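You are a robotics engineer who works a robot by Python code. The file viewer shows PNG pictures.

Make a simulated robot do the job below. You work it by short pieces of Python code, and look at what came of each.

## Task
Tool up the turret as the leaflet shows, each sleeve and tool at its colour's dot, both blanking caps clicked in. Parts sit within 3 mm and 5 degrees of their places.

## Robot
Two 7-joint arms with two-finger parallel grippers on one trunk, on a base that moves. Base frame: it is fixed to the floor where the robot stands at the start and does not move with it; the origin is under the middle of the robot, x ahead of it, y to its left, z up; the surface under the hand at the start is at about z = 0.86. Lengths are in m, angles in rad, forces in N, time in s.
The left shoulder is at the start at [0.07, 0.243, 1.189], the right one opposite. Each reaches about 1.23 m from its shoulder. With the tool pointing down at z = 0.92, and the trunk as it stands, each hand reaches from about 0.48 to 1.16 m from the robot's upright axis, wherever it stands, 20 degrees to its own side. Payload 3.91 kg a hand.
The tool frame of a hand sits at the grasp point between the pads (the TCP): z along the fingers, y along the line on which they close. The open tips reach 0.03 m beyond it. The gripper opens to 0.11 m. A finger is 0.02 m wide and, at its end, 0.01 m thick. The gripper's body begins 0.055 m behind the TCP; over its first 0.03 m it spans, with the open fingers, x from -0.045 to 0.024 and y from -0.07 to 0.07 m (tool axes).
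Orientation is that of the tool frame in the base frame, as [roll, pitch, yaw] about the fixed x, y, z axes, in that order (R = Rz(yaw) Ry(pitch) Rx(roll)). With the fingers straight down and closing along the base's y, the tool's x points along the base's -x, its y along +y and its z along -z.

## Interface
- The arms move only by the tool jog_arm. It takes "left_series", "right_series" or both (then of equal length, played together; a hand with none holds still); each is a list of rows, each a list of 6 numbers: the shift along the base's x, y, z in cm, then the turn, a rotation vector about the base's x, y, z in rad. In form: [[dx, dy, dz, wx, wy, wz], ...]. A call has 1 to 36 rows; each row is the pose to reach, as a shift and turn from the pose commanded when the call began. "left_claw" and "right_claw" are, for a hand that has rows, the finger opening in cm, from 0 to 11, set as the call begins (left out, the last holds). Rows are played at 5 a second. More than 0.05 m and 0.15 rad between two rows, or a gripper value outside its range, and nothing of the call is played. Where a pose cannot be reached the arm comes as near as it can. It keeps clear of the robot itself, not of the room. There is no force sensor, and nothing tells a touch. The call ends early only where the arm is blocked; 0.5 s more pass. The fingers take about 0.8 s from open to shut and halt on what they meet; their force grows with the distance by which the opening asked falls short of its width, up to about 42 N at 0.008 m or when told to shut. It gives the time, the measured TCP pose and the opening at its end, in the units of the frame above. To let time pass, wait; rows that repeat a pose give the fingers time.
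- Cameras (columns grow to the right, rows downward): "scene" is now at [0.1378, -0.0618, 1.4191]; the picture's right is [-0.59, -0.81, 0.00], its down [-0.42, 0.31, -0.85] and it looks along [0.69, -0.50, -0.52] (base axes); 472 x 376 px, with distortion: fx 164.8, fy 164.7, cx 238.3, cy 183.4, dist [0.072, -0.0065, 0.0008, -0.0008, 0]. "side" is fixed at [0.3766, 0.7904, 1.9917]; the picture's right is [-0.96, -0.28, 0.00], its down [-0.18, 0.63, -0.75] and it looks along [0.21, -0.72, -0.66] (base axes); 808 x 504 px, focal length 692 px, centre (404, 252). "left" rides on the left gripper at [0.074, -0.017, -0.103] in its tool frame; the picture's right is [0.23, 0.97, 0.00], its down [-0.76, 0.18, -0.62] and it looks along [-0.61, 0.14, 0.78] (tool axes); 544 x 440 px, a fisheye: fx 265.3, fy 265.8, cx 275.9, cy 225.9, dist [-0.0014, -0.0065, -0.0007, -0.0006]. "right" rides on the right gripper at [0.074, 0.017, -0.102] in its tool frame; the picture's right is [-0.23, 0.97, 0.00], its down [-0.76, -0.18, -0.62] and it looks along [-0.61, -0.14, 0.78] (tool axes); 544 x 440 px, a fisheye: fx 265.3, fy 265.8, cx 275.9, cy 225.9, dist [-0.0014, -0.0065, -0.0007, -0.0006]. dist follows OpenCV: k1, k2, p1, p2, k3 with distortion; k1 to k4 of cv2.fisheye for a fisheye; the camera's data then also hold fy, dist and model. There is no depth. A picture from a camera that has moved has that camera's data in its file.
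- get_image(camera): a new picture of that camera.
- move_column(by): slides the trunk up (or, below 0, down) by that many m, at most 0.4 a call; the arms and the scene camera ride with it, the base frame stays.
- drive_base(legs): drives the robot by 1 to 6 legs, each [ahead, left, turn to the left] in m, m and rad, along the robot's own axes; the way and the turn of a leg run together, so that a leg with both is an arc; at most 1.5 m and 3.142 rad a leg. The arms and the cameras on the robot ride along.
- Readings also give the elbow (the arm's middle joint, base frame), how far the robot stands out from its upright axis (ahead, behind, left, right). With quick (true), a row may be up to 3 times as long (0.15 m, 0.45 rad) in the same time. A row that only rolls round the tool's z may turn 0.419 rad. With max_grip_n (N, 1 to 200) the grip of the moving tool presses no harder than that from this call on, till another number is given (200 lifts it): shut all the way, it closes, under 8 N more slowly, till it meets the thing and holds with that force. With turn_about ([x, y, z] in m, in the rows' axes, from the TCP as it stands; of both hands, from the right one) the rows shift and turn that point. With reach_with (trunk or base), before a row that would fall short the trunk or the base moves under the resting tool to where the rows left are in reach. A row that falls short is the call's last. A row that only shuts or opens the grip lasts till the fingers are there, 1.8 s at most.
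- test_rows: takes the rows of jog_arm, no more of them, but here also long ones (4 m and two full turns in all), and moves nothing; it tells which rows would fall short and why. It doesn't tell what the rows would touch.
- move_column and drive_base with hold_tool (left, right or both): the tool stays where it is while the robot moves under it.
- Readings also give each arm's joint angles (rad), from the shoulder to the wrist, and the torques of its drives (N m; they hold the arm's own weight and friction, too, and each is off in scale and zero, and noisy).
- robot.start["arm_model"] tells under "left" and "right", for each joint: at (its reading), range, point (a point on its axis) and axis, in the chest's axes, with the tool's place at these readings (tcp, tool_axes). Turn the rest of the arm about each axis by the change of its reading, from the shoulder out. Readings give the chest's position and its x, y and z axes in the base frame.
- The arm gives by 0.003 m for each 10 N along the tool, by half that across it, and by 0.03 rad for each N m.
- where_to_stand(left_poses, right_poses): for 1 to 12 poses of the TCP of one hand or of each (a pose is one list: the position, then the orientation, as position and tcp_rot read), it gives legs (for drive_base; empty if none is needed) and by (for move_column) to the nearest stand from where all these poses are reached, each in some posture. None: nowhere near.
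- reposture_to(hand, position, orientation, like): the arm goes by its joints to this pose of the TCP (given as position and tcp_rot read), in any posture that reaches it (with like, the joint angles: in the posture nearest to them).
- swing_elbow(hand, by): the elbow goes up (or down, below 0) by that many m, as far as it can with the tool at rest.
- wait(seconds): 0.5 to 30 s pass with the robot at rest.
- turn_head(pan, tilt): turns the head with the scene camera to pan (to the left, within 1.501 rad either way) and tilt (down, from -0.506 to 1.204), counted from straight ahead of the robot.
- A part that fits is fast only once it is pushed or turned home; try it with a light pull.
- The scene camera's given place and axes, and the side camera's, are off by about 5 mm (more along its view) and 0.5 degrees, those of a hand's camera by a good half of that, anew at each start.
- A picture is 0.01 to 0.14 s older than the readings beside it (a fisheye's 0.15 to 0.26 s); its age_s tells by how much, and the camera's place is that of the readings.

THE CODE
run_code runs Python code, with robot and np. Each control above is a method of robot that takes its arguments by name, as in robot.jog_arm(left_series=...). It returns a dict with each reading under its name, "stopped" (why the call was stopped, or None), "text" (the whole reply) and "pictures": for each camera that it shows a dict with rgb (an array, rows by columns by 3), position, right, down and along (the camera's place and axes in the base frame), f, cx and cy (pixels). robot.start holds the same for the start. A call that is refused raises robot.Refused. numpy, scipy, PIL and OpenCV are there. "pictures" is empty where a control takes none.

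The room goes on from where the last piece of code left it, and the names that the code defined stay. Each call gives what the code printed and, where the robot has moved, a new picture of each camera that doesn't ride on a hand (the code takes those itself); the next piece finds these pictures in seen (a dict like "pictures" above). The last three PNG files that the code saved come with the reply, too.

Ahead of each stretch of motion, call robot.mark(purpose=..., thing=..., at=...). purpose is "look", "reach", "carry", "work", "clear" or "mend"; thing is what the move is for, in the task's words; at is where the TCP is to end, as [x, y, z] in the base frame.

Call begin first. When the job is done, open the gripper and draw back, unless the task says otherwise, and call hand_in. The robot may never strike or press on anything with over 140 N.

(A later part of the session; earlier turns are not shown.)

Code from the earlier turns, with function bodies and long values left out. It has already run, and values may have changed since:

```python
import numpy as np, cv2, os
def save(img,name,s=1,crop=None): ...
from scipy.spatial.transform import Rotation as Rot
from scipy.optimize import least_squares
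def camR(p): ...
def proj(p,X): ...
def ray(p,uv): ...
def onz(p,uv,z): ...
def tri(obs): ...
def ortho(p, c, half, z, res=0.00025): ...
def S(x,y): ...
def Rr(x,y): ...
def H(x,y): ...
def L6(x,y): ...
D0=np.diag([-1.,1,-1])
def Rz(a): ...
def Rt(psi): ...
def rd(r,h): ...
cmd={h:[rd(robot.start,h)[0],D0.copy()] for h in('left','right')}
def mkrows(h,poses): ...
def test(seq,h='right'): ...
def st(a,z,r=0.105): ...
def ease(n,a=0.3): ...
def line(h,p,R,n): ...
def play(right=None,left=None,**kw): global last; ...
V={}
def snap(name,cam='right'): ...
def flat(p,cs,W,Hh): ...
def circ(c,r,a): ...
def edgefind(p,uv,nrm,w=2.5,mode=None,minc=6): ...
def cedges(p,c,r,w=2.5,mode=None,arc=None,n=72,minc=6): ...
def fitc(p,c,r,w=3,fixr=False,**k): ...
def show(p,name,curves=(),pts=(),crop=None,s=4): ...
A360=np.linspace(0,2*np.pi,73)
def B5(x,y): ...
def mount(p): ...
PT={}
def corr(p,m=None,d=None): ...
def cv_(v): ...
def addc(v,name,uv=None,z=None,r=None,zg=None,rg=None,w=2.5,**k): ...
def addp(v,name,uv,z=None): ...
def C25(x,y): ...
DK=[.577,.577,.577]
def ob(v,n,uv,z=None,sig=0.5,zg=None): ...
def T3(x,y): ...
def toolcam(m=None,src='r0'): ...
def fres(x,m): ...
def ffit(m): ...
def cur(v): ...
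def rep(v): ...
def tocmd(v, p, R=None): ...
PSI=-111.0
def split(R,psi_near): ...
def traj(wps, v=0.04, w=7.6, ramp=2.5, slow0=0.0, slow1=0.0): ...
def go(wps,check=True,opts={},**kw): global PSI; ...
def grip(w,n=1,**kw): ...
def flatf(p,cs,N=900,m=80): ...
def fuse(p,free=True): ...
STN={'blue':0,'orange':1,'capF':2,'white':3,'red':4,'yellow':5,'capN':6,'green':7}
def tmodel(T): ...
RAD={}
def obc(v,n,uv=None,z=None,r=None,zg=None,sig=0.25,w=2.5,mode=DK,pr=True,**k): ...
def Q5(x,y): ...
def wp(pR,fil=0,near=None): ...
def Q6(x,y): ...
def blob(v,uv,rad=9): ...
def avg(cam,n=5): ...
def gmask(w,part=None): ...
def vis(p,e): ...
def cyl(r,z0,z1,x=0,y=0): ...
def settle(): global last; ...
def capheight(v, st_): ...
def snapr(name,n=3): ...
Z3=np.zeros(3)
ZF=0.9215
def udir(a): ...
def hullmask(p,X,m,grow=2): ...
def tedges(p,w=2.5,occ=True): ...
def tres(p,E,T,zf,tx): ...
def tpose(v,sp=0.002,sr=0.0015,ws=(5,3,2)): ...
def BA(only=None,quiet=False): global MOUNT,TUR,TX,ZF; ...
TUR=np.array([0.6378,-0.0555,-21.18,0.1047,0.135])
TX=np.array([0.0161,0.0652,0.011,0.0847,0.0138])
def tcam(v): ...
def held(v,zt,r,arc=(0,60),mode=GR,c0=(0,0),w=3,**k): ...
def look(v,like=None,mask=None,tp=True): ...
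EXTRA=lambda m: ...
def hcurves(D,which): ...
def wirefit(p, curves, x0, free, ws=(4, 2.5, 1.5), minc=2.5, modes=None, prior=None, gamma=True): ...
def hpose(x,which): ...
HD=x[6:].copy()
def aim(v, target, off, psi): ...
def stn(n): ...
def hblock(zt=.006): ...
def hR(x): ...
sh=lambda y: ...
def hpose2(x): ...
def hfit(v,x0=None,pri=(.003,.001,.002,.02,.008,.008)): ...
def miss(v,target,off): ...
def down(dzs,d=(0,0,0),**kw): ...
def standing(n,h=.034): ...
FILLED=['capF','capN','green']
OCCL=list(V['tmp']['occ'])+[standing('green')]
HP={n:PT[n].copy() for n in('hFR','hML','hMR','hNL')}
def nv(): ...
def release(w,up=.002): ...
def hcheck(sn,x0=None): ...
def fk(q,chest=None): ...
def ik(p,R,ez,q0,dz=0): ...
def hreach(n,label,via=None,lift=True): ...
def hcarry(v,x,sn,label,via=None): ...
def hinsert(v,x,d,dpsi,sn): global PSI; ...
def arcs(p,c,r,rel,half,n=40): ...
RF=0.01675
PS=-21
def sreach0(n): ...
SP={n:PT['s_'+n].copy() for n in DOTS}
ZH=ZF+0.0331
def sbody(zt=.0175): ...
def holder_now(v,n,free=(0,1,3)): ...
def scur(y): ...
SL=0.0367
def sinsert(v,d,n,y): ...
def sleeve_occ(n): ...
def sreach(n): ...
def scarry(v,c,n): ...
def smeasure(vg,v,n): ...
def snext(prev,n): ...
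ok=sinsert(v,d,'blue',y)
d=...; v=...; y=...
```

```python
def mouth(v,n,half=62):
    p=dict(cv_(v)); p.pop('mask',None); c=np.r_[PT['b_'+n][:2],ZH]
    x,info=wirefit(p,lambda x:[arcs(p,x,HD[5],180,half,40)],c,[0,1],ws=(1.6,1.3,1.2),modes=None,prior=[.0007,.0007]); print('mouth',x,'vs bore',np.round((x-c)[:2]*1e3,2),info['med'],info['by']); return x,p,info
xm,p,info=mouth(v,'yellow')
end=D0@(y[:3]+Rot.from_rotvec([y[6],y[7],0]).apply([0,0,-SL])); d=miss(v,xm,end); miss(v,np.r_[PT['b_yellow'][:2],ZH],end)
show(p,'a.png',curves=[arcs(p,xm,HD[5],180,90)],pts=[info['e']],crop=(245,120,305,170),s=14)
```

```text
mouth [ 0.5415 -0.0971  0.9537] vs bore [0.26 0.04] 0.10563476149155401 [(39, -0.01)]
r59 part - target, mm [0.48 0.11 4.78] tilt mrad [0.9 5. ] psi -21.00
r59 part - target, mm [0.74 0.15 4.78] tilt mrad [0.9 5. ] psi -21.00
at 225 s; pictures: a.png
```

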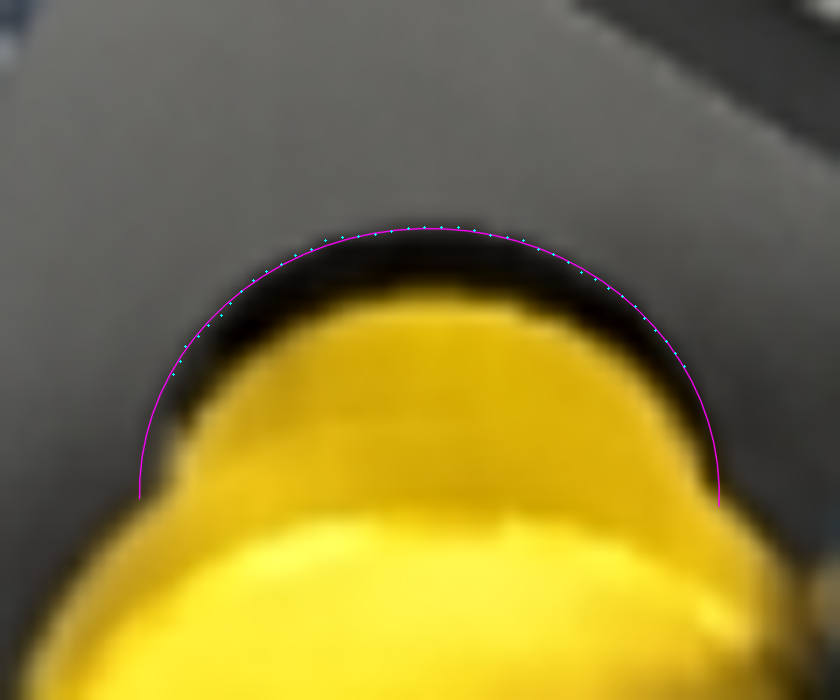

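```python
def smeasure(vg,v,n):
    xm,p,info=mouth(v,n); q=tcam(v); q.pop('mask',None)
    zt=0.5*(cur(vg)[0][2]-SP[n][2])+0.5*0.0178
    y,i2=wirefit(q,scur,[0,0,-zt,.01675,SL,.0125,0,0],[0,1,2,6,7],ws=(4,2.5,1.5),prior=[.003,.001,.0005,.005,.005]); print('zt %.4f'%zt,y,'med %.2f'%i2['med'],i2['by'])
    end=D0@(y[:3]+Rot.from_rotvec([y[6],y[7],0]).apply([0,0,-SL])); d=miss(v,0.7*xm+0.3*np.r_[PT['b_'+n][:2],ZH],end)
    save(np.hstack([show(p,None,curves=[arcs(p,xm,HD[5],180,85)],crop=(230,105,325,225),s=7),show(q,None,curves=scur(y),crop=(230,105,325,225),s=7)]),'a.png'); return d,y
ok=sinsert(v,d,'yellow',y); print(ok)
if ok: OCCL.append(sleeve_occ('yellow')); v,d,y=snext('yellow','green')
```

```text
t 226.3 stopped None p [ 0.5395 -0.0964  1.0013] err mm [-1.5  1.6  0.6] rot err [ 0.0029  0.0032 -0.0011] w 0.0329 q [1.276, 0.771, -1.625, 2.265, -1.902, 1.506, -1.264]
t 227.5 stopped None p [ 0.5402 -0.0962  0.9813] err mm [-0.8  1.8  2.6] rot err [ 0.0022  0.0013 -0.0001] w 0.0329 q [1.251, 0.77, -1.639, 2.25, -1.936, 1.487, -1.272]
r60 meas-cmd [-0.6  1.3  2.9] rot [ 2.7  2.1 -0.6]
r60 dv [ 0.1 -0.4  0.5  0.3 -0.2  0.7] n 150 med px 0.14 tcp [ 0.5406 -0.097   0.9821]
r60 part - target, mm [ 0.22 -0.4  -0.32] tilt mrad [3.  1.8] psi -20.99
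True
t 228.9 stopped None p [ 0.5391 -0.0969  0.9817] err mm [-1.9  1.1  1. ] rot err [ 0.0003  0.002  -0.0001] w 0.0481 q [1.251, 0.77, -1.639, 2.251, -1.936, 1.489, -1.271]
rows 17 t 233.4 stopped None p [ 0.7662 -0.6415  0.9438] err mm [-1.   2.9 -0.2] rot err [ 0.0029  0.0032 -0.0001] w 0.0481 q [1.272, 1.201, -1.581, 1.459, -1.646, 1.269, -2.505]
r61 meas-cmd [-0.9  2.2  0.5] rot [ 3.1  3.2 -0.4]
green outer [ 0.7663 -0.6429  0.9062] 0.01686 0.15 inner [ 0.766  -0.6426  0.9062] 0.00626 known [ 0.7664 -0.6424  0.9062]
rows 3 t 234.9 stopped None p [ 0.767  -0.6428  0.9232] err mm [-0.7  2.5 -0. ] rot err [ 0.0029  0.0032 -0.0003] w 0.0481 q [1.248, 1.189, -1.583, 1.44, -1.651, 1.241, -2.512]
t 236.1 stopped None p [ 0.7675 -0.6429  0.9234] err mm [-0.2  2.4  0.2] rot err [-0.      0.0011 -0.0003] w 0.0335 q [1.248, 1.189, -1.585, 1.44, -1.655, 1.241, -2.508]
r62 meas-cmd [-0.5  1.9  0.2] rot [ 0.5  2.2 -0.3]
rows 19 t 241.1 stopped None p [ 0.6779 -0.1489  1.0135] err mm [-2.   2.2  1. ] rot err [-0.0023  0.0041 -0.0011] w 0.0335 q [1.342, 0.799, -1.593, 2.004, -1.801, 1.466, -1.557]
r63 meas-cmd [-1.8  0.6  1.2] rot [-2.1  3.8 -0.5]
r63 dv [ 0.9  0.2  0.1  0.6 -1.  -0.8] n 197 med px 0.18 tcp [ 0.679  -0.1503  1.0138]
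mouth [ 0.68   -0.1504  0.9537] vs bore [ 0.38 -0.08] 0.09608471244092956 [(33, 0.0)]
zt 0.0175 [-0.0006 -0.0005 -0.0186  0.0168  0.0367  0.0125  0.0073 -0.0112] med 0.22 [(60, -0.01), (40, -0.08)]
r63 part - target, mm [-1.25 -0.08  4.78] tilt mrad [-1.5  2.8] psi -21.07
at 242 s; pictures: scene, side, b.png, a.png
```

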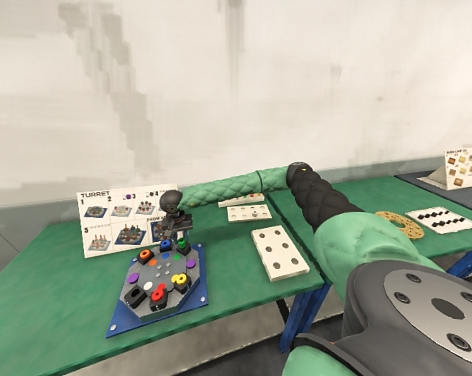

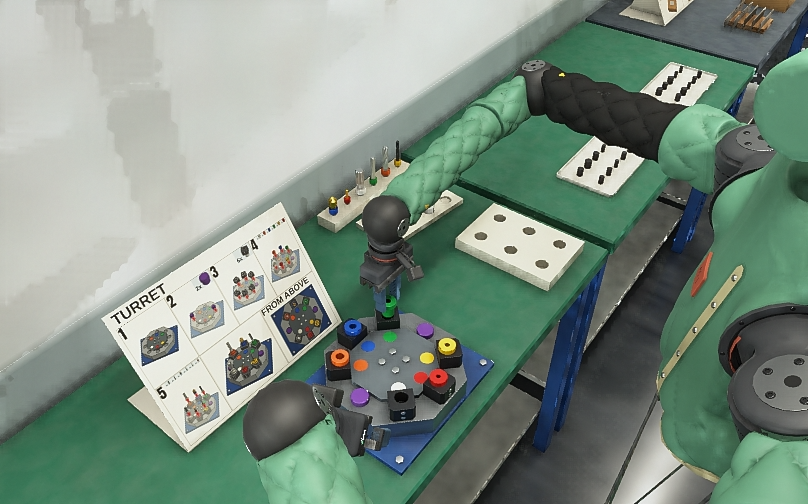

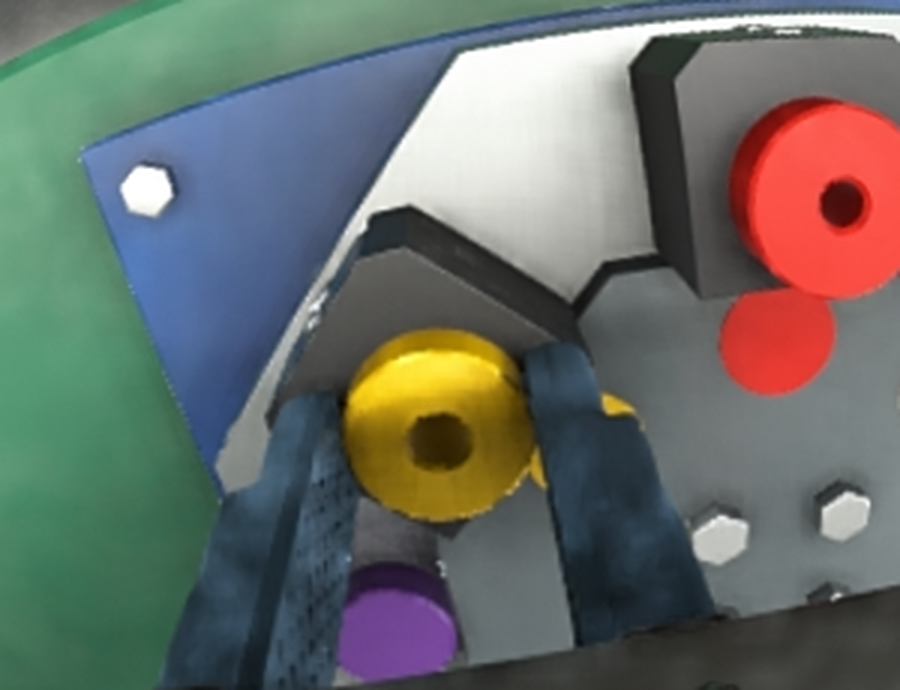

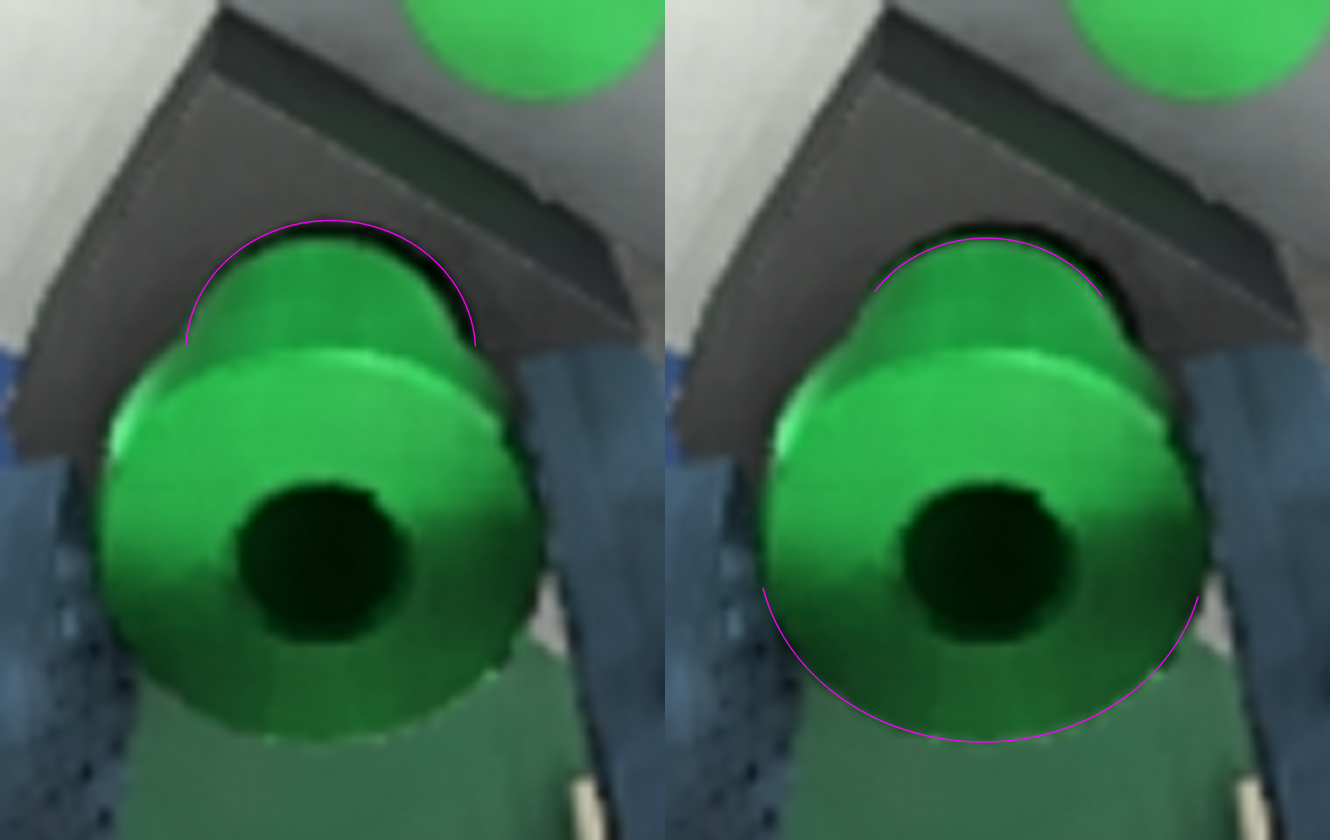

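```python
ok=sinsert(v,d,'green',y); print(ok)
if ok: OCCL.append(sleeve_occ('green')); v,d,y=snext('green','white')
```

```text
t 242.9 stopped None p [ 0.6796 -0.1492  1.002 ] err mm [-1.5  1.9  1.3] rot err [-0.0039  0.0026 -0.0011] w 0.0335 q [1.33, 0.794, -1.599, 1.991, -1.815, 1.457, -1.56]
t 244.0 stopped None p [ 0.6804 -0.1499  0.9813] err mm [-0.7  1.2  2.6] rot err [-0.0046  0.0007 -0.0001] w 0.0335 q [1.306, 0.789, -1.611, 1.977, -1.841, 1.436, -1.562]
r64 meas-cmd [-0.7  0.9  3.3] rot [-3.3  0.8 -0.3]
r64 dv [-0.  -0.  -0.1  0.2 -0.9 -0.8] n 177 med px 0.14 tcp [ 0.6805 -0.1502  0.982 ]
r64 part - target, mm [ 0.17 -0.14 -0.34] tilt mrad [-3.1 -0.1] psi -21.07
True
t 245.4 stopped None p [ 0.6791 -0.1483  0.982 ] err mm [-2.   2.8  1.3] rot err [-0.003   0.0022 -0.0021] w 0.048 q [1.307, 0.789, -1.611, 1.979, -1.84, 1.438, -1.562]
rows 14 t 249.1 stopped None p [ 0.7086 -0.6052  0.9452] err mm [0.  3.8 1.2] rot err [-0.003   0.0022 -0.0021] w 0.048 q [1.271, 1.285, -1.609, 1.656, -1.693, 1.25, -2.381]
r65 meas-cmd [0.6 3.4 1.9] rot [-2.8  1.6 -1.2]
white outer [ 0.7086 -0.6068  0.906 ] 0.01641 0.18 inner [ 0.7084 -0.6063  0.906 ] 0.00928 known [ 0.7078 -0.607   0.906 ]
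rows 3 t 250.6 stopped None p [ 0.708  -0.6078  0.9222] err mm [-0.5  2.6  0.7] rot err [-0.003   0.0022  0.0013] w 0.048 q [1.243, 1.272, -1.614, 1.635, -1.7, 1.216, -2.386]
t 251.8 stopped None p [ 0.7074 -0.6075  0.9233] err mm [-1.1  2.9  1.8] rot err [ 0.0007  0.0062 -0.0017] w 0.033 q [1.243, 1.271, -1.613, 1.63, -1.696, 1.22, -2.389]
r66 meas-cmd [-0.5  2.6  2.2] rot [ 0.5  6.3 -0.8]
rows 23 t 257.6 stopped None p [0.593  0.042  1.0134] err mm [-1.7  1.5  0.9] rot err [ 0.0002 -0.0011 -0.0001] w 0.033 q [1.33, 0.482, -1.613, 2.053, -1.838, 1.531, -1.196]
r67 meas-cmd [-1.3  1.2  1.5] rot [ 0.4  0.7 -0.5]
r67 dv [ 0.4 -0.1 -0.   0.1 -0.3 -0.9] n 168 med px 0.12 tcp [0.5939 0.0415 1.014 ]
mouth [0.5948 0.0408 0.9537] vs bore [ 0.36 -0.46] 0.07122122852144674 [(26, 0.01)]
zt 0.0178 [ 0.      0.0002 -0.0175  0.0168  0.0367  0.0125 -0.0049  0.0037] med 0.15 [(58, 0.0), (40, 0.03)]
r67 part - target, mm [-0.94  0.65  6.1 ] tilt mrad [0.5 0.4] psi -21.08
at 258 s; pictures: scene, side, b.png, a.png
```

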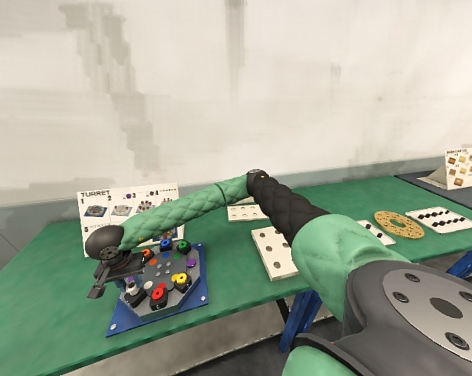

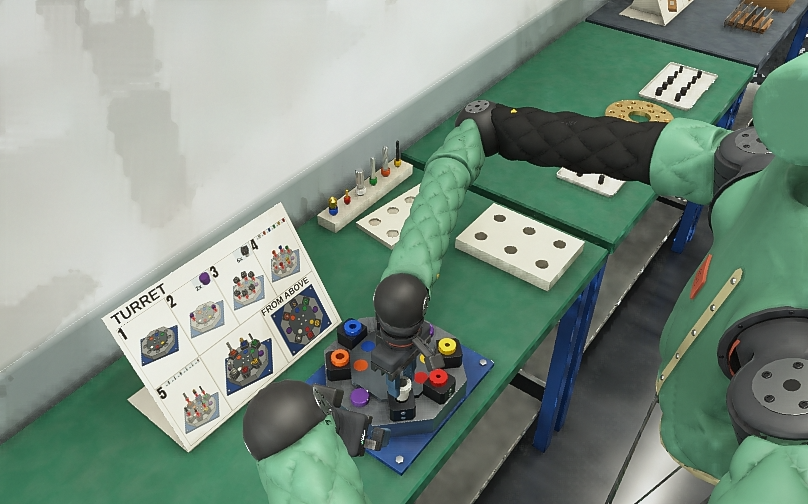

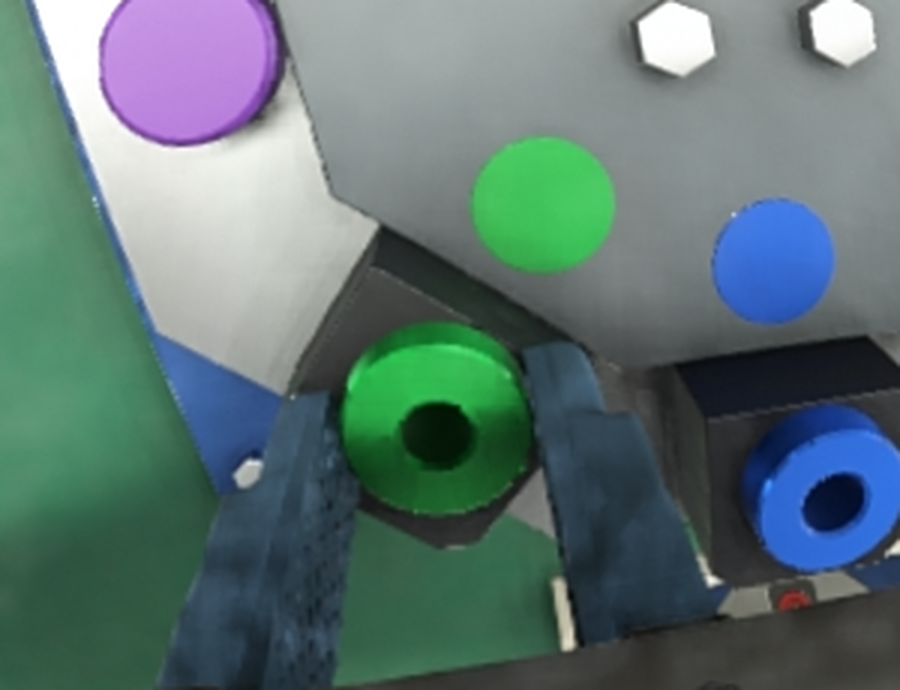

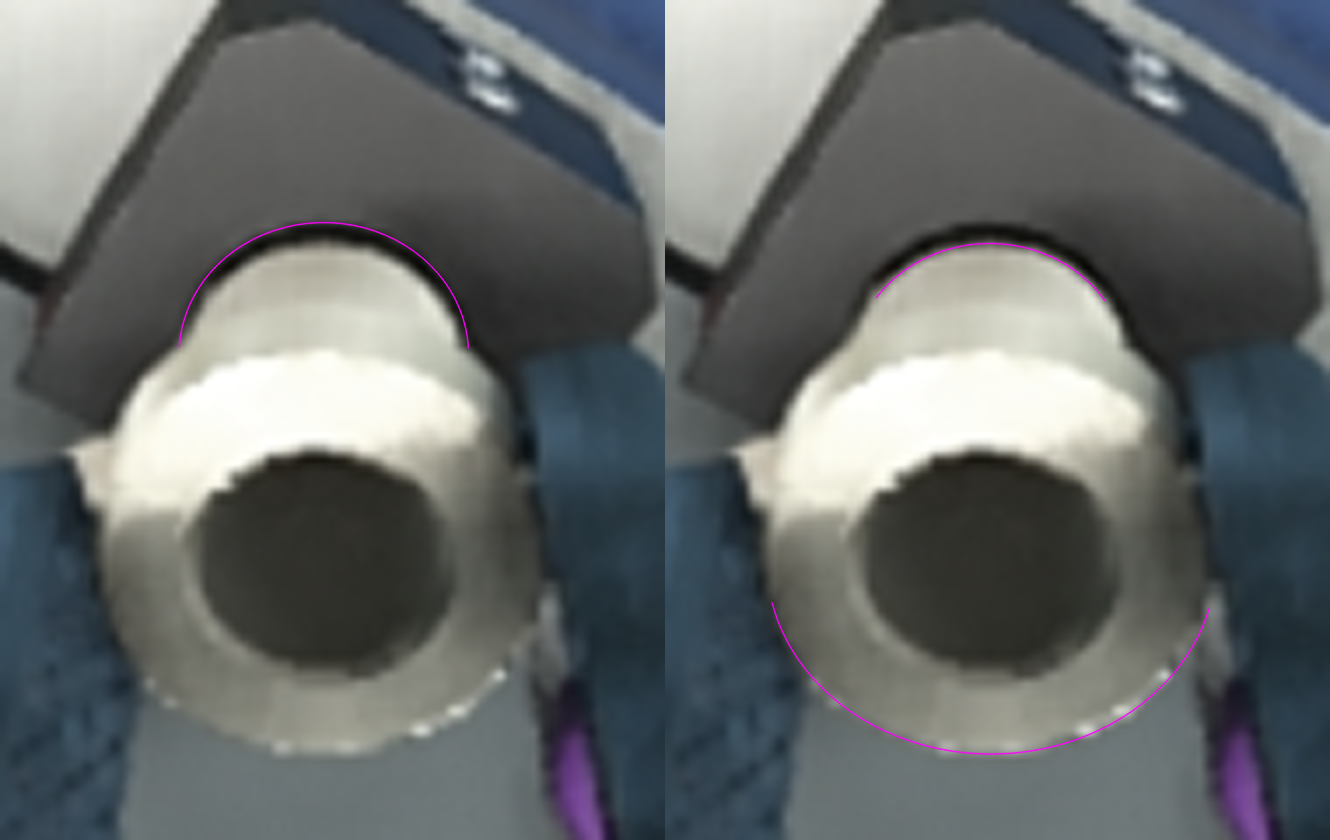

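```python
ok=sinsert(v,d,'white',y); print(ok); OCCL.append(sleeve_occ('white'))
# correct the side camera by known landmarks
s1=V['s1']
L=[(PT['s_white'],S(474,328)),(PT['s_blue'],S(401,373)),(PT['s_red'],S(326,417)),(PT['s_green'],S(402,281)),(PT['s_yellow'],S(333,324)),(PT['s_orange'],S(259,373)),(PT['hFL'],S(689,407)),(PT['hFR'],S(765,336)),(PT['hML'],S(810,461)),(PT['hMR'],S(885,386)),(HP['hNL'],S(938,518)),(HP['hNR'],S(1010,439))]
for n,uv in(('green',(320,866)),('blue',(232,904)),('orange',(203,980)),('yellow',(467,951)),('red',(444,1030)),('white',(353,1072))): L.append((np.r_[TUR[:2]+TX[1]*udir(TUR[2]+45*STN[n]),ZF+TX[2]],S(*uv)))
s_=least_squares(lambda d:np.r_[(proj(corr(s1,np.zeros(6),d),[a for a,_ in L])-[b_ for _,b_ in L]).ravel()/.3,d[:3]/.006,d[3:]/.01],np.zeros(6),x_scale=1e-3); DS=s_.x; print(DS,np.abs(s_.fun[:-6]*.3).max())
sc=corr(s1,np.zeros(6),DS)
def U12(x,y): return np.array([315+(x+.5)/12-.5,130+(y+.5)/12-.5])
r1=cv_('r1'); r2=cv_('r2'); r16=cv_('r16'); r0=cv_('r0')
T={'green tip':[(sc,U12(690,338)),(r1,B5(1152,1103))],'white tip':[(sc,U12(533,485)),(r1,B5(1290,897))],'red tip':[(sc,U12(380,718)),(r1,B5(1338,660))],'yellow tip':[(sc,U12(988,125)),(r16,C25(1268,553))],
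'green col':[(sc,U12(699,600)),(r1,B5(985,915))],'white col':[(sc,U12(548,725)),(r1,B5(1125,760))],'red col':[(sc,U12(386,835)),(r1,B5(1248,612))],'blue col':[(sc,U12(221,965)),(r1,B5(1348,472))],
'orange col':[(sc,U12(848,497)),(r1,B5(838,1070)),(r16,C25(1123,211))],'yellow col':[(sc,U12(990,388)),(r16,C25(1120,404))]}
TP={}
for k,o in T.items(): X,e=tri(o); TP[k]=X; print(k,X,e)
p=cv_('r45')
for uv in((1225,603),(1355,560),(20,752),(200,757)): print('table edge',onz(p,C25(*uv),0.866))
for uv in((1192,200),(1187,330),(1150,545)): print('table edge r16',onz(r16,C25(*uv),0.866))
print('rack bottom',tri([(sc,U12(1172,520)),(r16,C25(973,440))]))
save(np.clip(V['r16']['rgb'],0,255),'a.png',6,(400,0,544,250))
```

```text
t 259.3 stopped None p [0.5938 0.0421 0.9993] err mm [-1.9  2.3 -0.1] rot err [-0.0018 -0.0004 -0.0001] w 0.033 q [1.316, 0.482, -1.623, 2.042, -1.857, 1.52, -1.201]
t 260.1 stopped None p [0.5953 0.0418 0.9804] err mm [-0.4  2.   3. ] rot err [ 0.0002 -0.0011 -0.0001] w 0.033 q [1.297, 0.48, -1.639, 2.028, -1.883, 1.503, -1.208]
r68 meas-cmd [-0.9  1.4  3.8] rot [1.3 0.8 0.3]
r68 dv [ 0.  -0.8 -0.2 -0.3  0.2 -0.9] n 137 med px 0.14 tcp [0.5947 0.0404 0.981 ]
r68 part - target, mm [ 0.37 -0.68 -0.19] tilt mrad [1. 1.] psi -21.03
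True
[ 0.0033 -0.0017  0.0086  0.0047  0.0064 -0.0028] 0.3691405806791863
green tip [ 0.8757 -0.6579  0.9779] [array([-0.1, -0.2]), array([-0.2, -0.5])]
white tip [ 0.8952 -0.6075  0.9683] [array([-0. , -0.1]), array([-0.1, -0.2])]
red tip [ 0.9136 -0.5562  0.9385] [array([-0. , -0.1]), array([-0.1, -0.2])]
yellow tip [ 0.8369 -0.7579  0.9765] [array([-0. ,  0.4]), array([1.2, 2. ])]
green col [ 0.8749 -0.6575  0.9069] [array([0.1, 0.2]), array([0.3, 0.3])]
white col [ 0.8944 -0.607   0.9052] [array([-0.1, -0.2]), array([-0.4, -0.5])]
red col [ 0.9144 -0.5576  0.9058] [array([-0., -0.]), array([-0., -0.])]
blue col [ 0.9342 -0.5072  0.904 ] [array([-0.1, -0.2]), array([-0.3, -0.3])]
orange col [ 0.8562 -0.7086  0.9057] [array([-0.1, -0.2]), array([-0.5, -0.2]), array([-0.1, -0.6])]
yellow col [ 0.8378 -0.7604  0.905 ] [array([-0.2, -0.1]), array([-0.8,  0.1])]
table edge [[ 1.056  -0.3603  0.866 ]]
table edge [[ 1.0943 -0.2553  0.866 ]]
table edge [[ 0.715  -1.2385  0.866 ]]
table edge [[ 0.8435 -0.9147  0.866 ]]
table edge r16 [[ 0.9081 -0.7328  0.866 ]]
table edge r16 [[ 0.8915 -0.7766  0.866 ]]
table edge r16 [[ 0.8565 -0.8646  0.866 ]]
rack bottom (array([ 0.7983, -0.7772,  0.8637]), [array([-0.3,  0. ]), array([-0.7,  0.7])])
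at 261 s; pictures: scene, side, b.png, a.png
```

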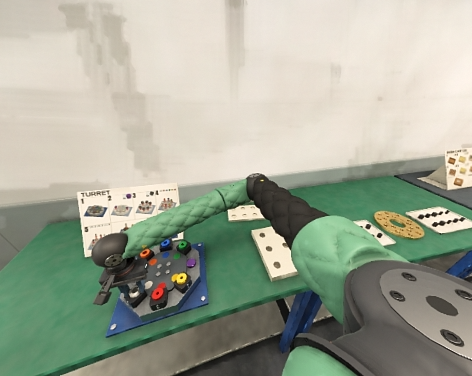

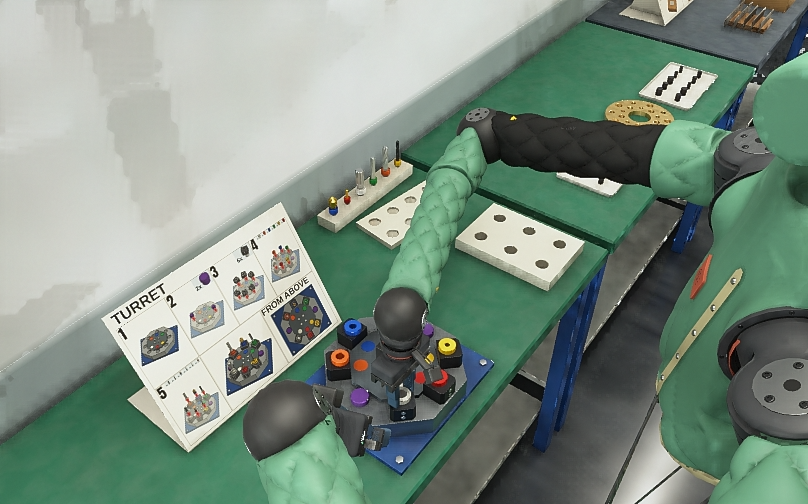

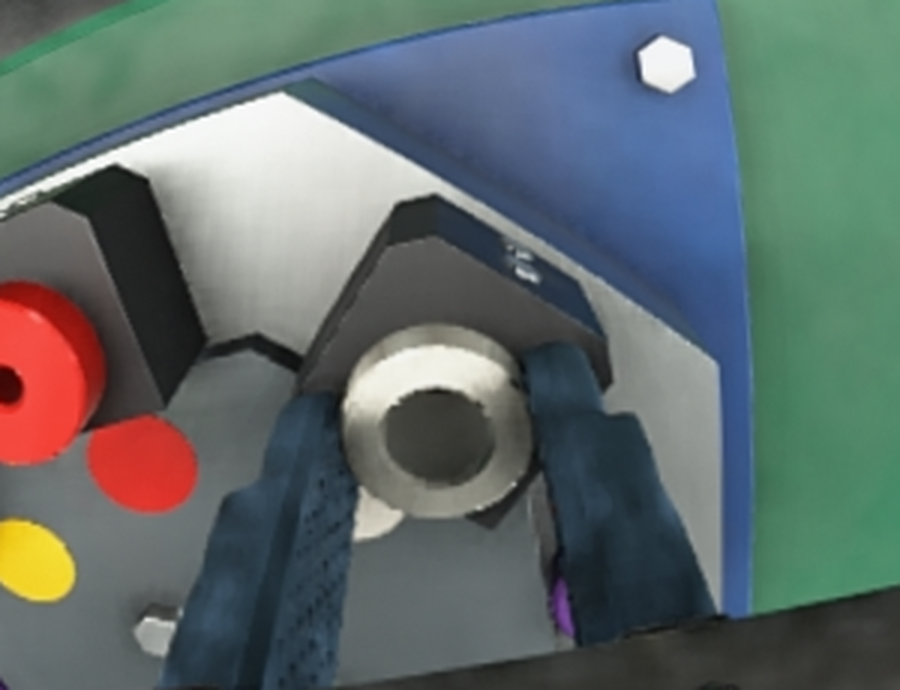

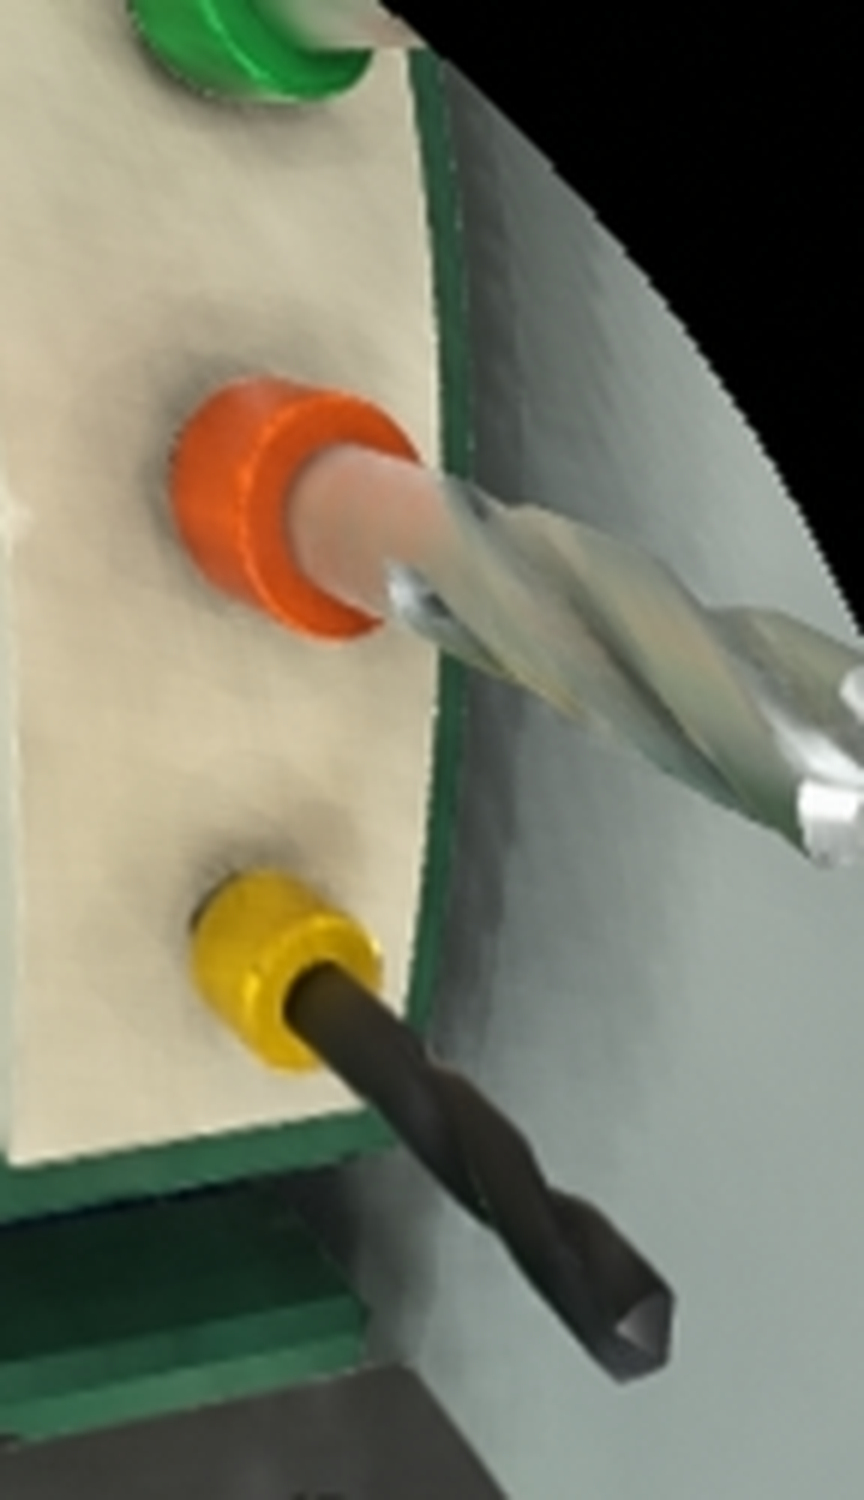

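```python
def enh(a,lo,hi): return np.clip((a.astype(float)-lo)/(hi-lo)*255,0,255)
A=enh(V['r45']['rgb'],110,250); B=enh(V['r16']['rgb'],110,250); C=enh(V['r1']['rgb'],110,250); Dd=enh(V['r0']['rgb'],110,250)
save(np.vstack([np.hstack([A[200:],B[200:]]),np.hstack([C[100:340],Dd[200:]])]),'a.png',1.5)
save(enh(V['s1']['rgb'],90,240),'b.png',2)
```

```text
at 261 s; pictures: a.png, b.png
```

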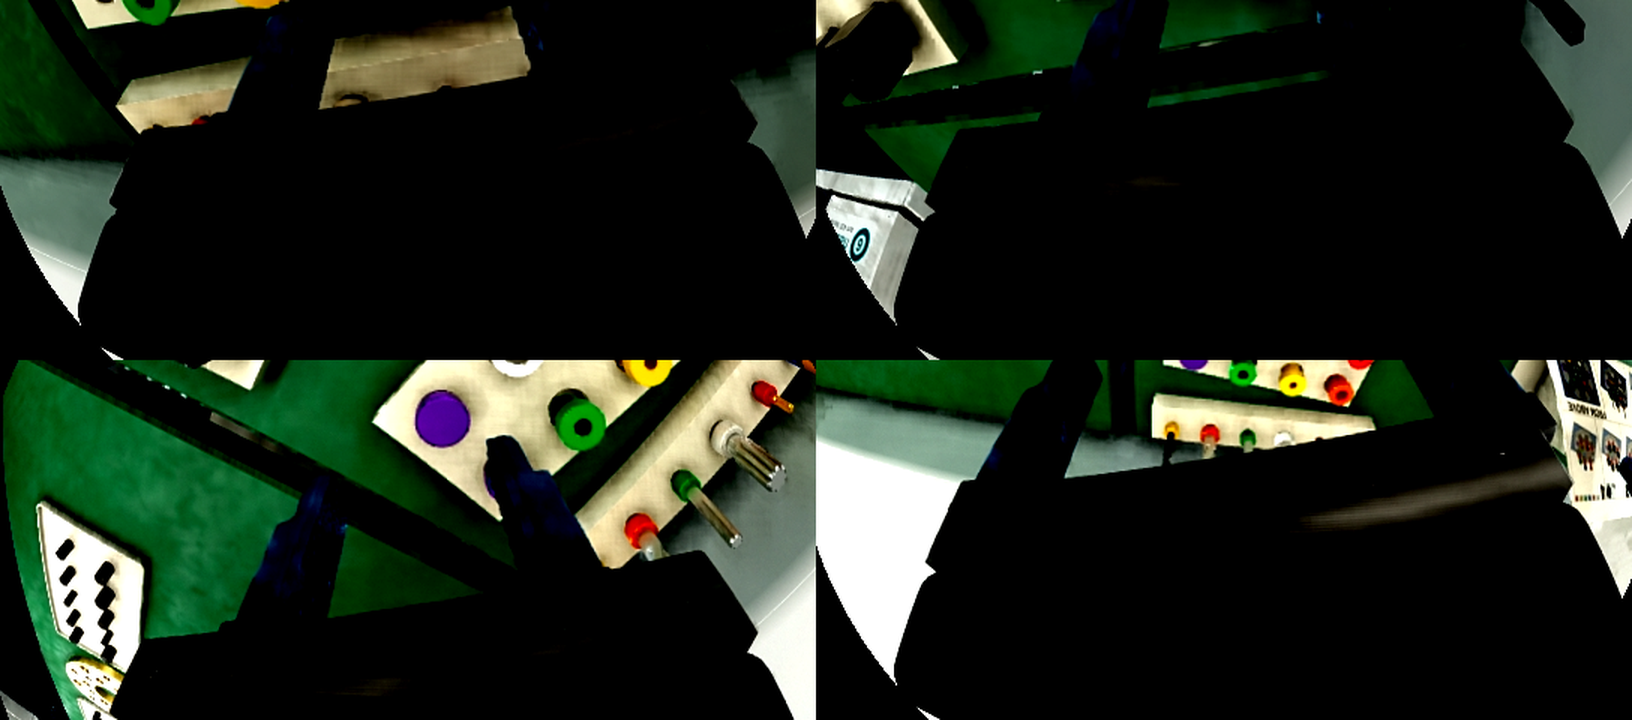

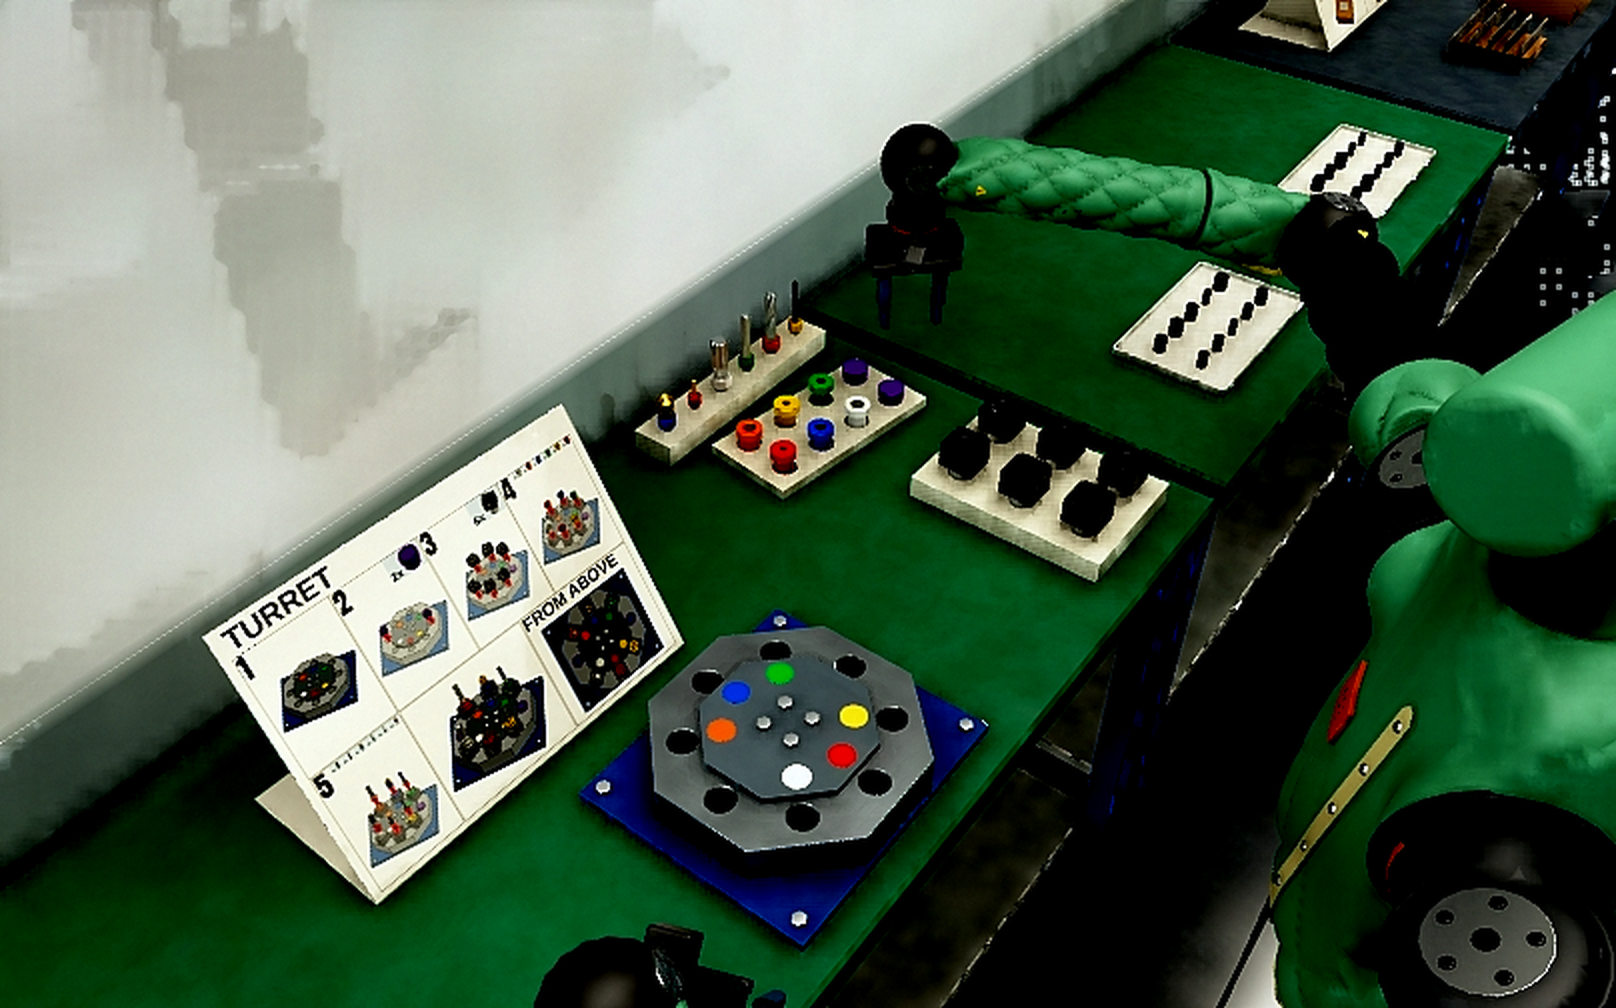

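```python
nrm=udir(-21.1); o=TP['orange col'][:2]
ob_=[(sc,H(0,742)),(sc,H(640,316)),(sc,H(1100,16)),(cv_('r45'),np.array([30/1.5,200+244/1.5])),(cv_('r45'),np.array([84/1.5,200+270/1.5])),(cv_('r45'),np.array([806/1.5,200+216/1.5])),
(r16,np.array([(1625-816)/1.5,200+188/1.5])),(r1,np.array([752/1.5,100+(613-360)/1.5])),(r1,np.array([812/1.5,100+(559-360)/1.5]))]
A=[];b_=[]
for p,uv in ob_:
    dd=ray(p,uv)[0]; d2=np.array([dd[:2]@nrm,dd[2]]); d2/=np.linalg.norm(d2); c2=np.array([(p['position'][:2]-o)@nrm,p['position'][2]]); nn=np.array([-d2[1],d2[0]]); A.append(nn); b_.append(nn@c2)
xw=np.linalg.lstsq(np.array(A),np.array(b_),rcond=None)[0]; print('wall line: beyond the tools, height',xw,np.array(A)@xw-b_)
# silhouette of the hand in the side picture, to see how far it stands out on the side away from its camera
sd=corr(avg('side'),np.zeros(6),DS); pa,Ra=cur('r68')
show(sd,'a.png',curves=[circ(pa+[0,0,z],.06,A360) for z in(.07,.13,.19)],crop=(340,270,470,430),s=7)
TL={'blue':[0.9339,-0.5068],'red':[0.9144,-0.5573],'white':[0.8947,-0.6072],'green':[0.8752,-0.6577],'orange':[0.8562,-0.7086],'yellow':[0.8374,-0.7597]}
test([([0.594,0.04,1.04],Rt(-21)),([*TL['yellow'],1.04],Rt(-21)),([*TL['yellow'],0.927],Rt(-21)),([*TL['blue'],1.0],Rt(-21)),([*TL['blue'],0.927],Rt(-21))])
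```

```text
wall line: beyond the tools, height [0.0759 1.002 ] [-0.0017 -0.0043  0.0011  0.0016 -0.0012 -0.0047 -0.0031  0.0075  0.0043]
every row is in reach
at 261 s; pictures: scene, side, a.png
```

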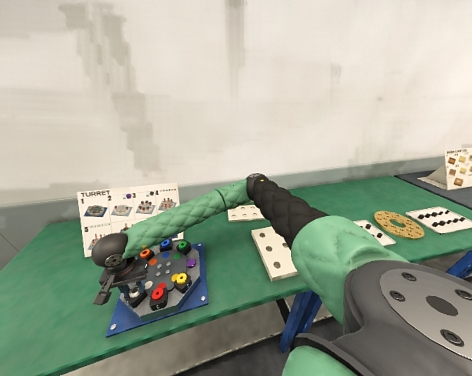

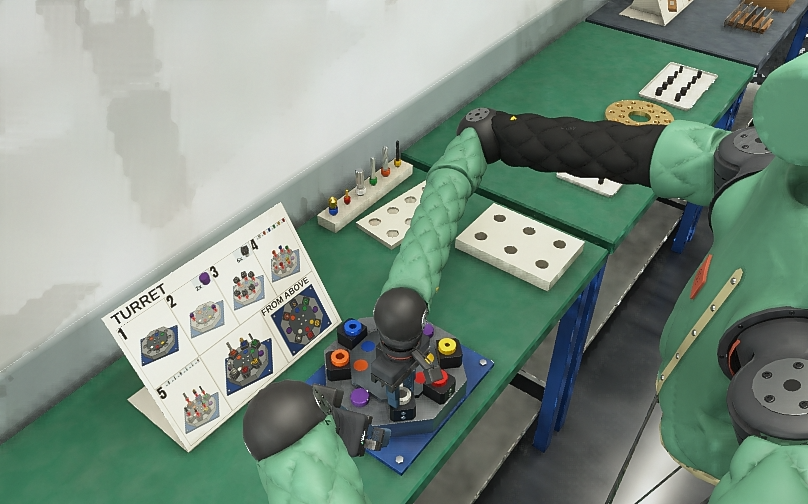

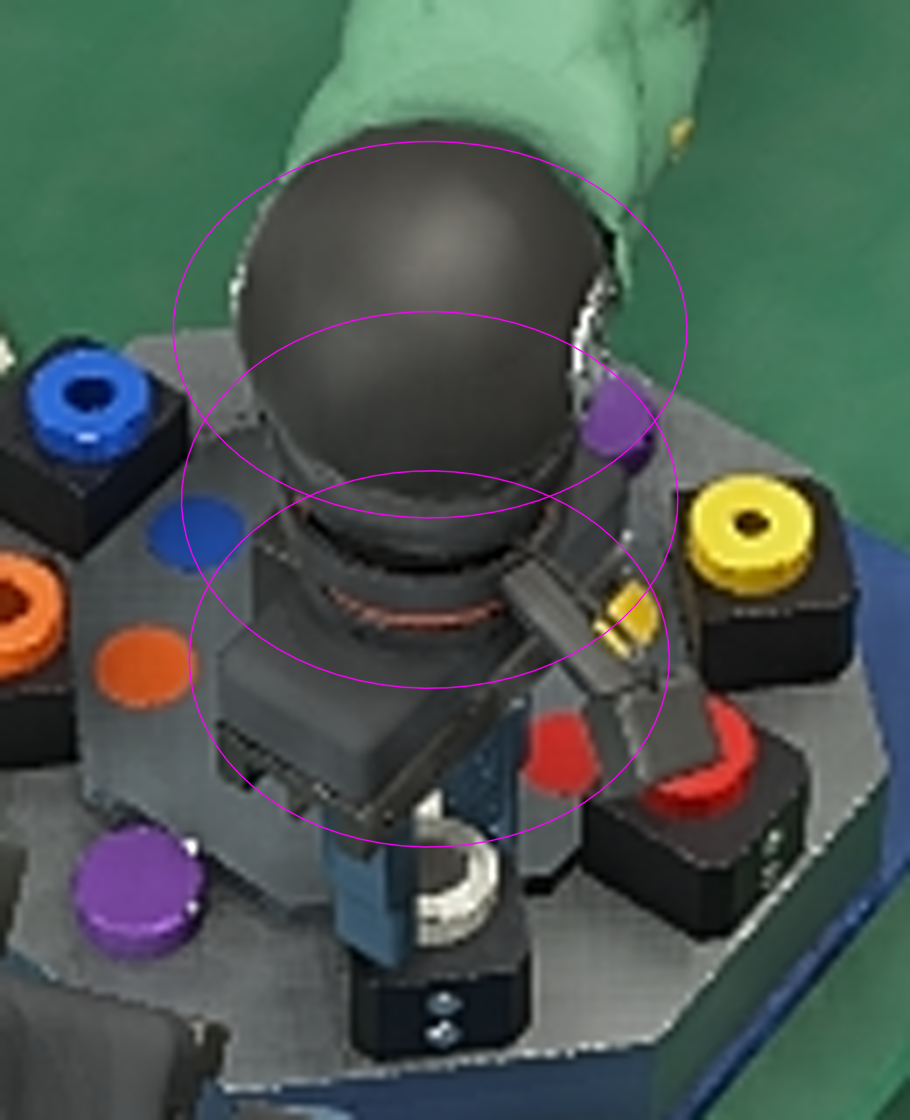

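```python
c=toolcam()
for uv in((885,375),(915,430),(948,433),(1000,520),(1045,585),(945,610),(1058,590)):
    dd=ray(c,C25(*uv))[0]; X=c['position']+dd*(0.010-c['position'][0])/dd[0]; print(uv,np.round((X-[0,.0332,0])*1e3,1))
for uv in((500,450),(462,517),(440,528),(365,688)):
    dd=ray(c,C25(*uv))[0]; X=c['position']+dd*(0.010-c['position'][0])/dd[0]; print(uv,np.round((X+[0,.0332,0])*1e3,1))
RS_={'red':.003,'yellow':.004,'green':.005,'blue':.006,'orange':.007,'white':.008}
def tcur(p,x):  # x,y,z of collar top, collar radius, collar height
    return [arcs(p,x[:3],x[3],180,75,30),arcs(p,x[:3]-[0,0,x[4]],x[3],180,75,30),arcs(p,x[:3],x[3],75,18,8),arcs(p,x[:3],x[3],-75,18,8)]
ims=[]
for p,n,crop in((r16,'orange',(420,50,490,120)),(r16,'yellow',(420,130,490,200)),(r2,'orange',(474,70,544,140)),(r2,'yellow',(474,130,544,200))):
    x,info=wirefit(p,lambda x:tcur(p,x),[*TL[n],.911,RS_[n]+.004,.012],[0,1,3,4],ws=(4,2.5,1.5)); print(n,x,info['med']); ims.append(show(p,None,curves=tcur(p,x),crop=crop,s=9))
save(np.vstack([np.hstack(ims[:2]),np.hstack(ims[2:])]),'a.png')
```

```text
(885, 375) [10.  10.2 22.5]
(915, 430) [10.   9.3 -2.4]
(948, 433) [10.  14.5 -5.2]
(1000, 520) [ 10.   13.8 -31.3]
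(1045, 585) [ 10.   14.6 -45.7]
(945, 610) [ 10.    0.7 -46.5]
(1058, 590) [ 10.   15.9 -47. ]
(500, 450) [10.  -8.1 25.1]
(462, 517) [10.  -9.5 -1. ]
(440, 528) [ 10.  -13.8  -3.2]
(365, 688) [ 10. -14. -44.]
orange [ 0.8588 -0.7104  0.911   0.0126  0.016 ] 0.1519501351886228
yellow [ 0.8389 -0.7619  0.911   0.0093  0.0175] 0.25403506743133974
orange [ 0.8567 -0.7099  0.911   0.0123  0.0155] 0.2434223085112996
yellow [ 0.839  -0.7617  0.911   0.0051  0.0223] 0.10381774423825559
at 261 s; pictures: a.png
```

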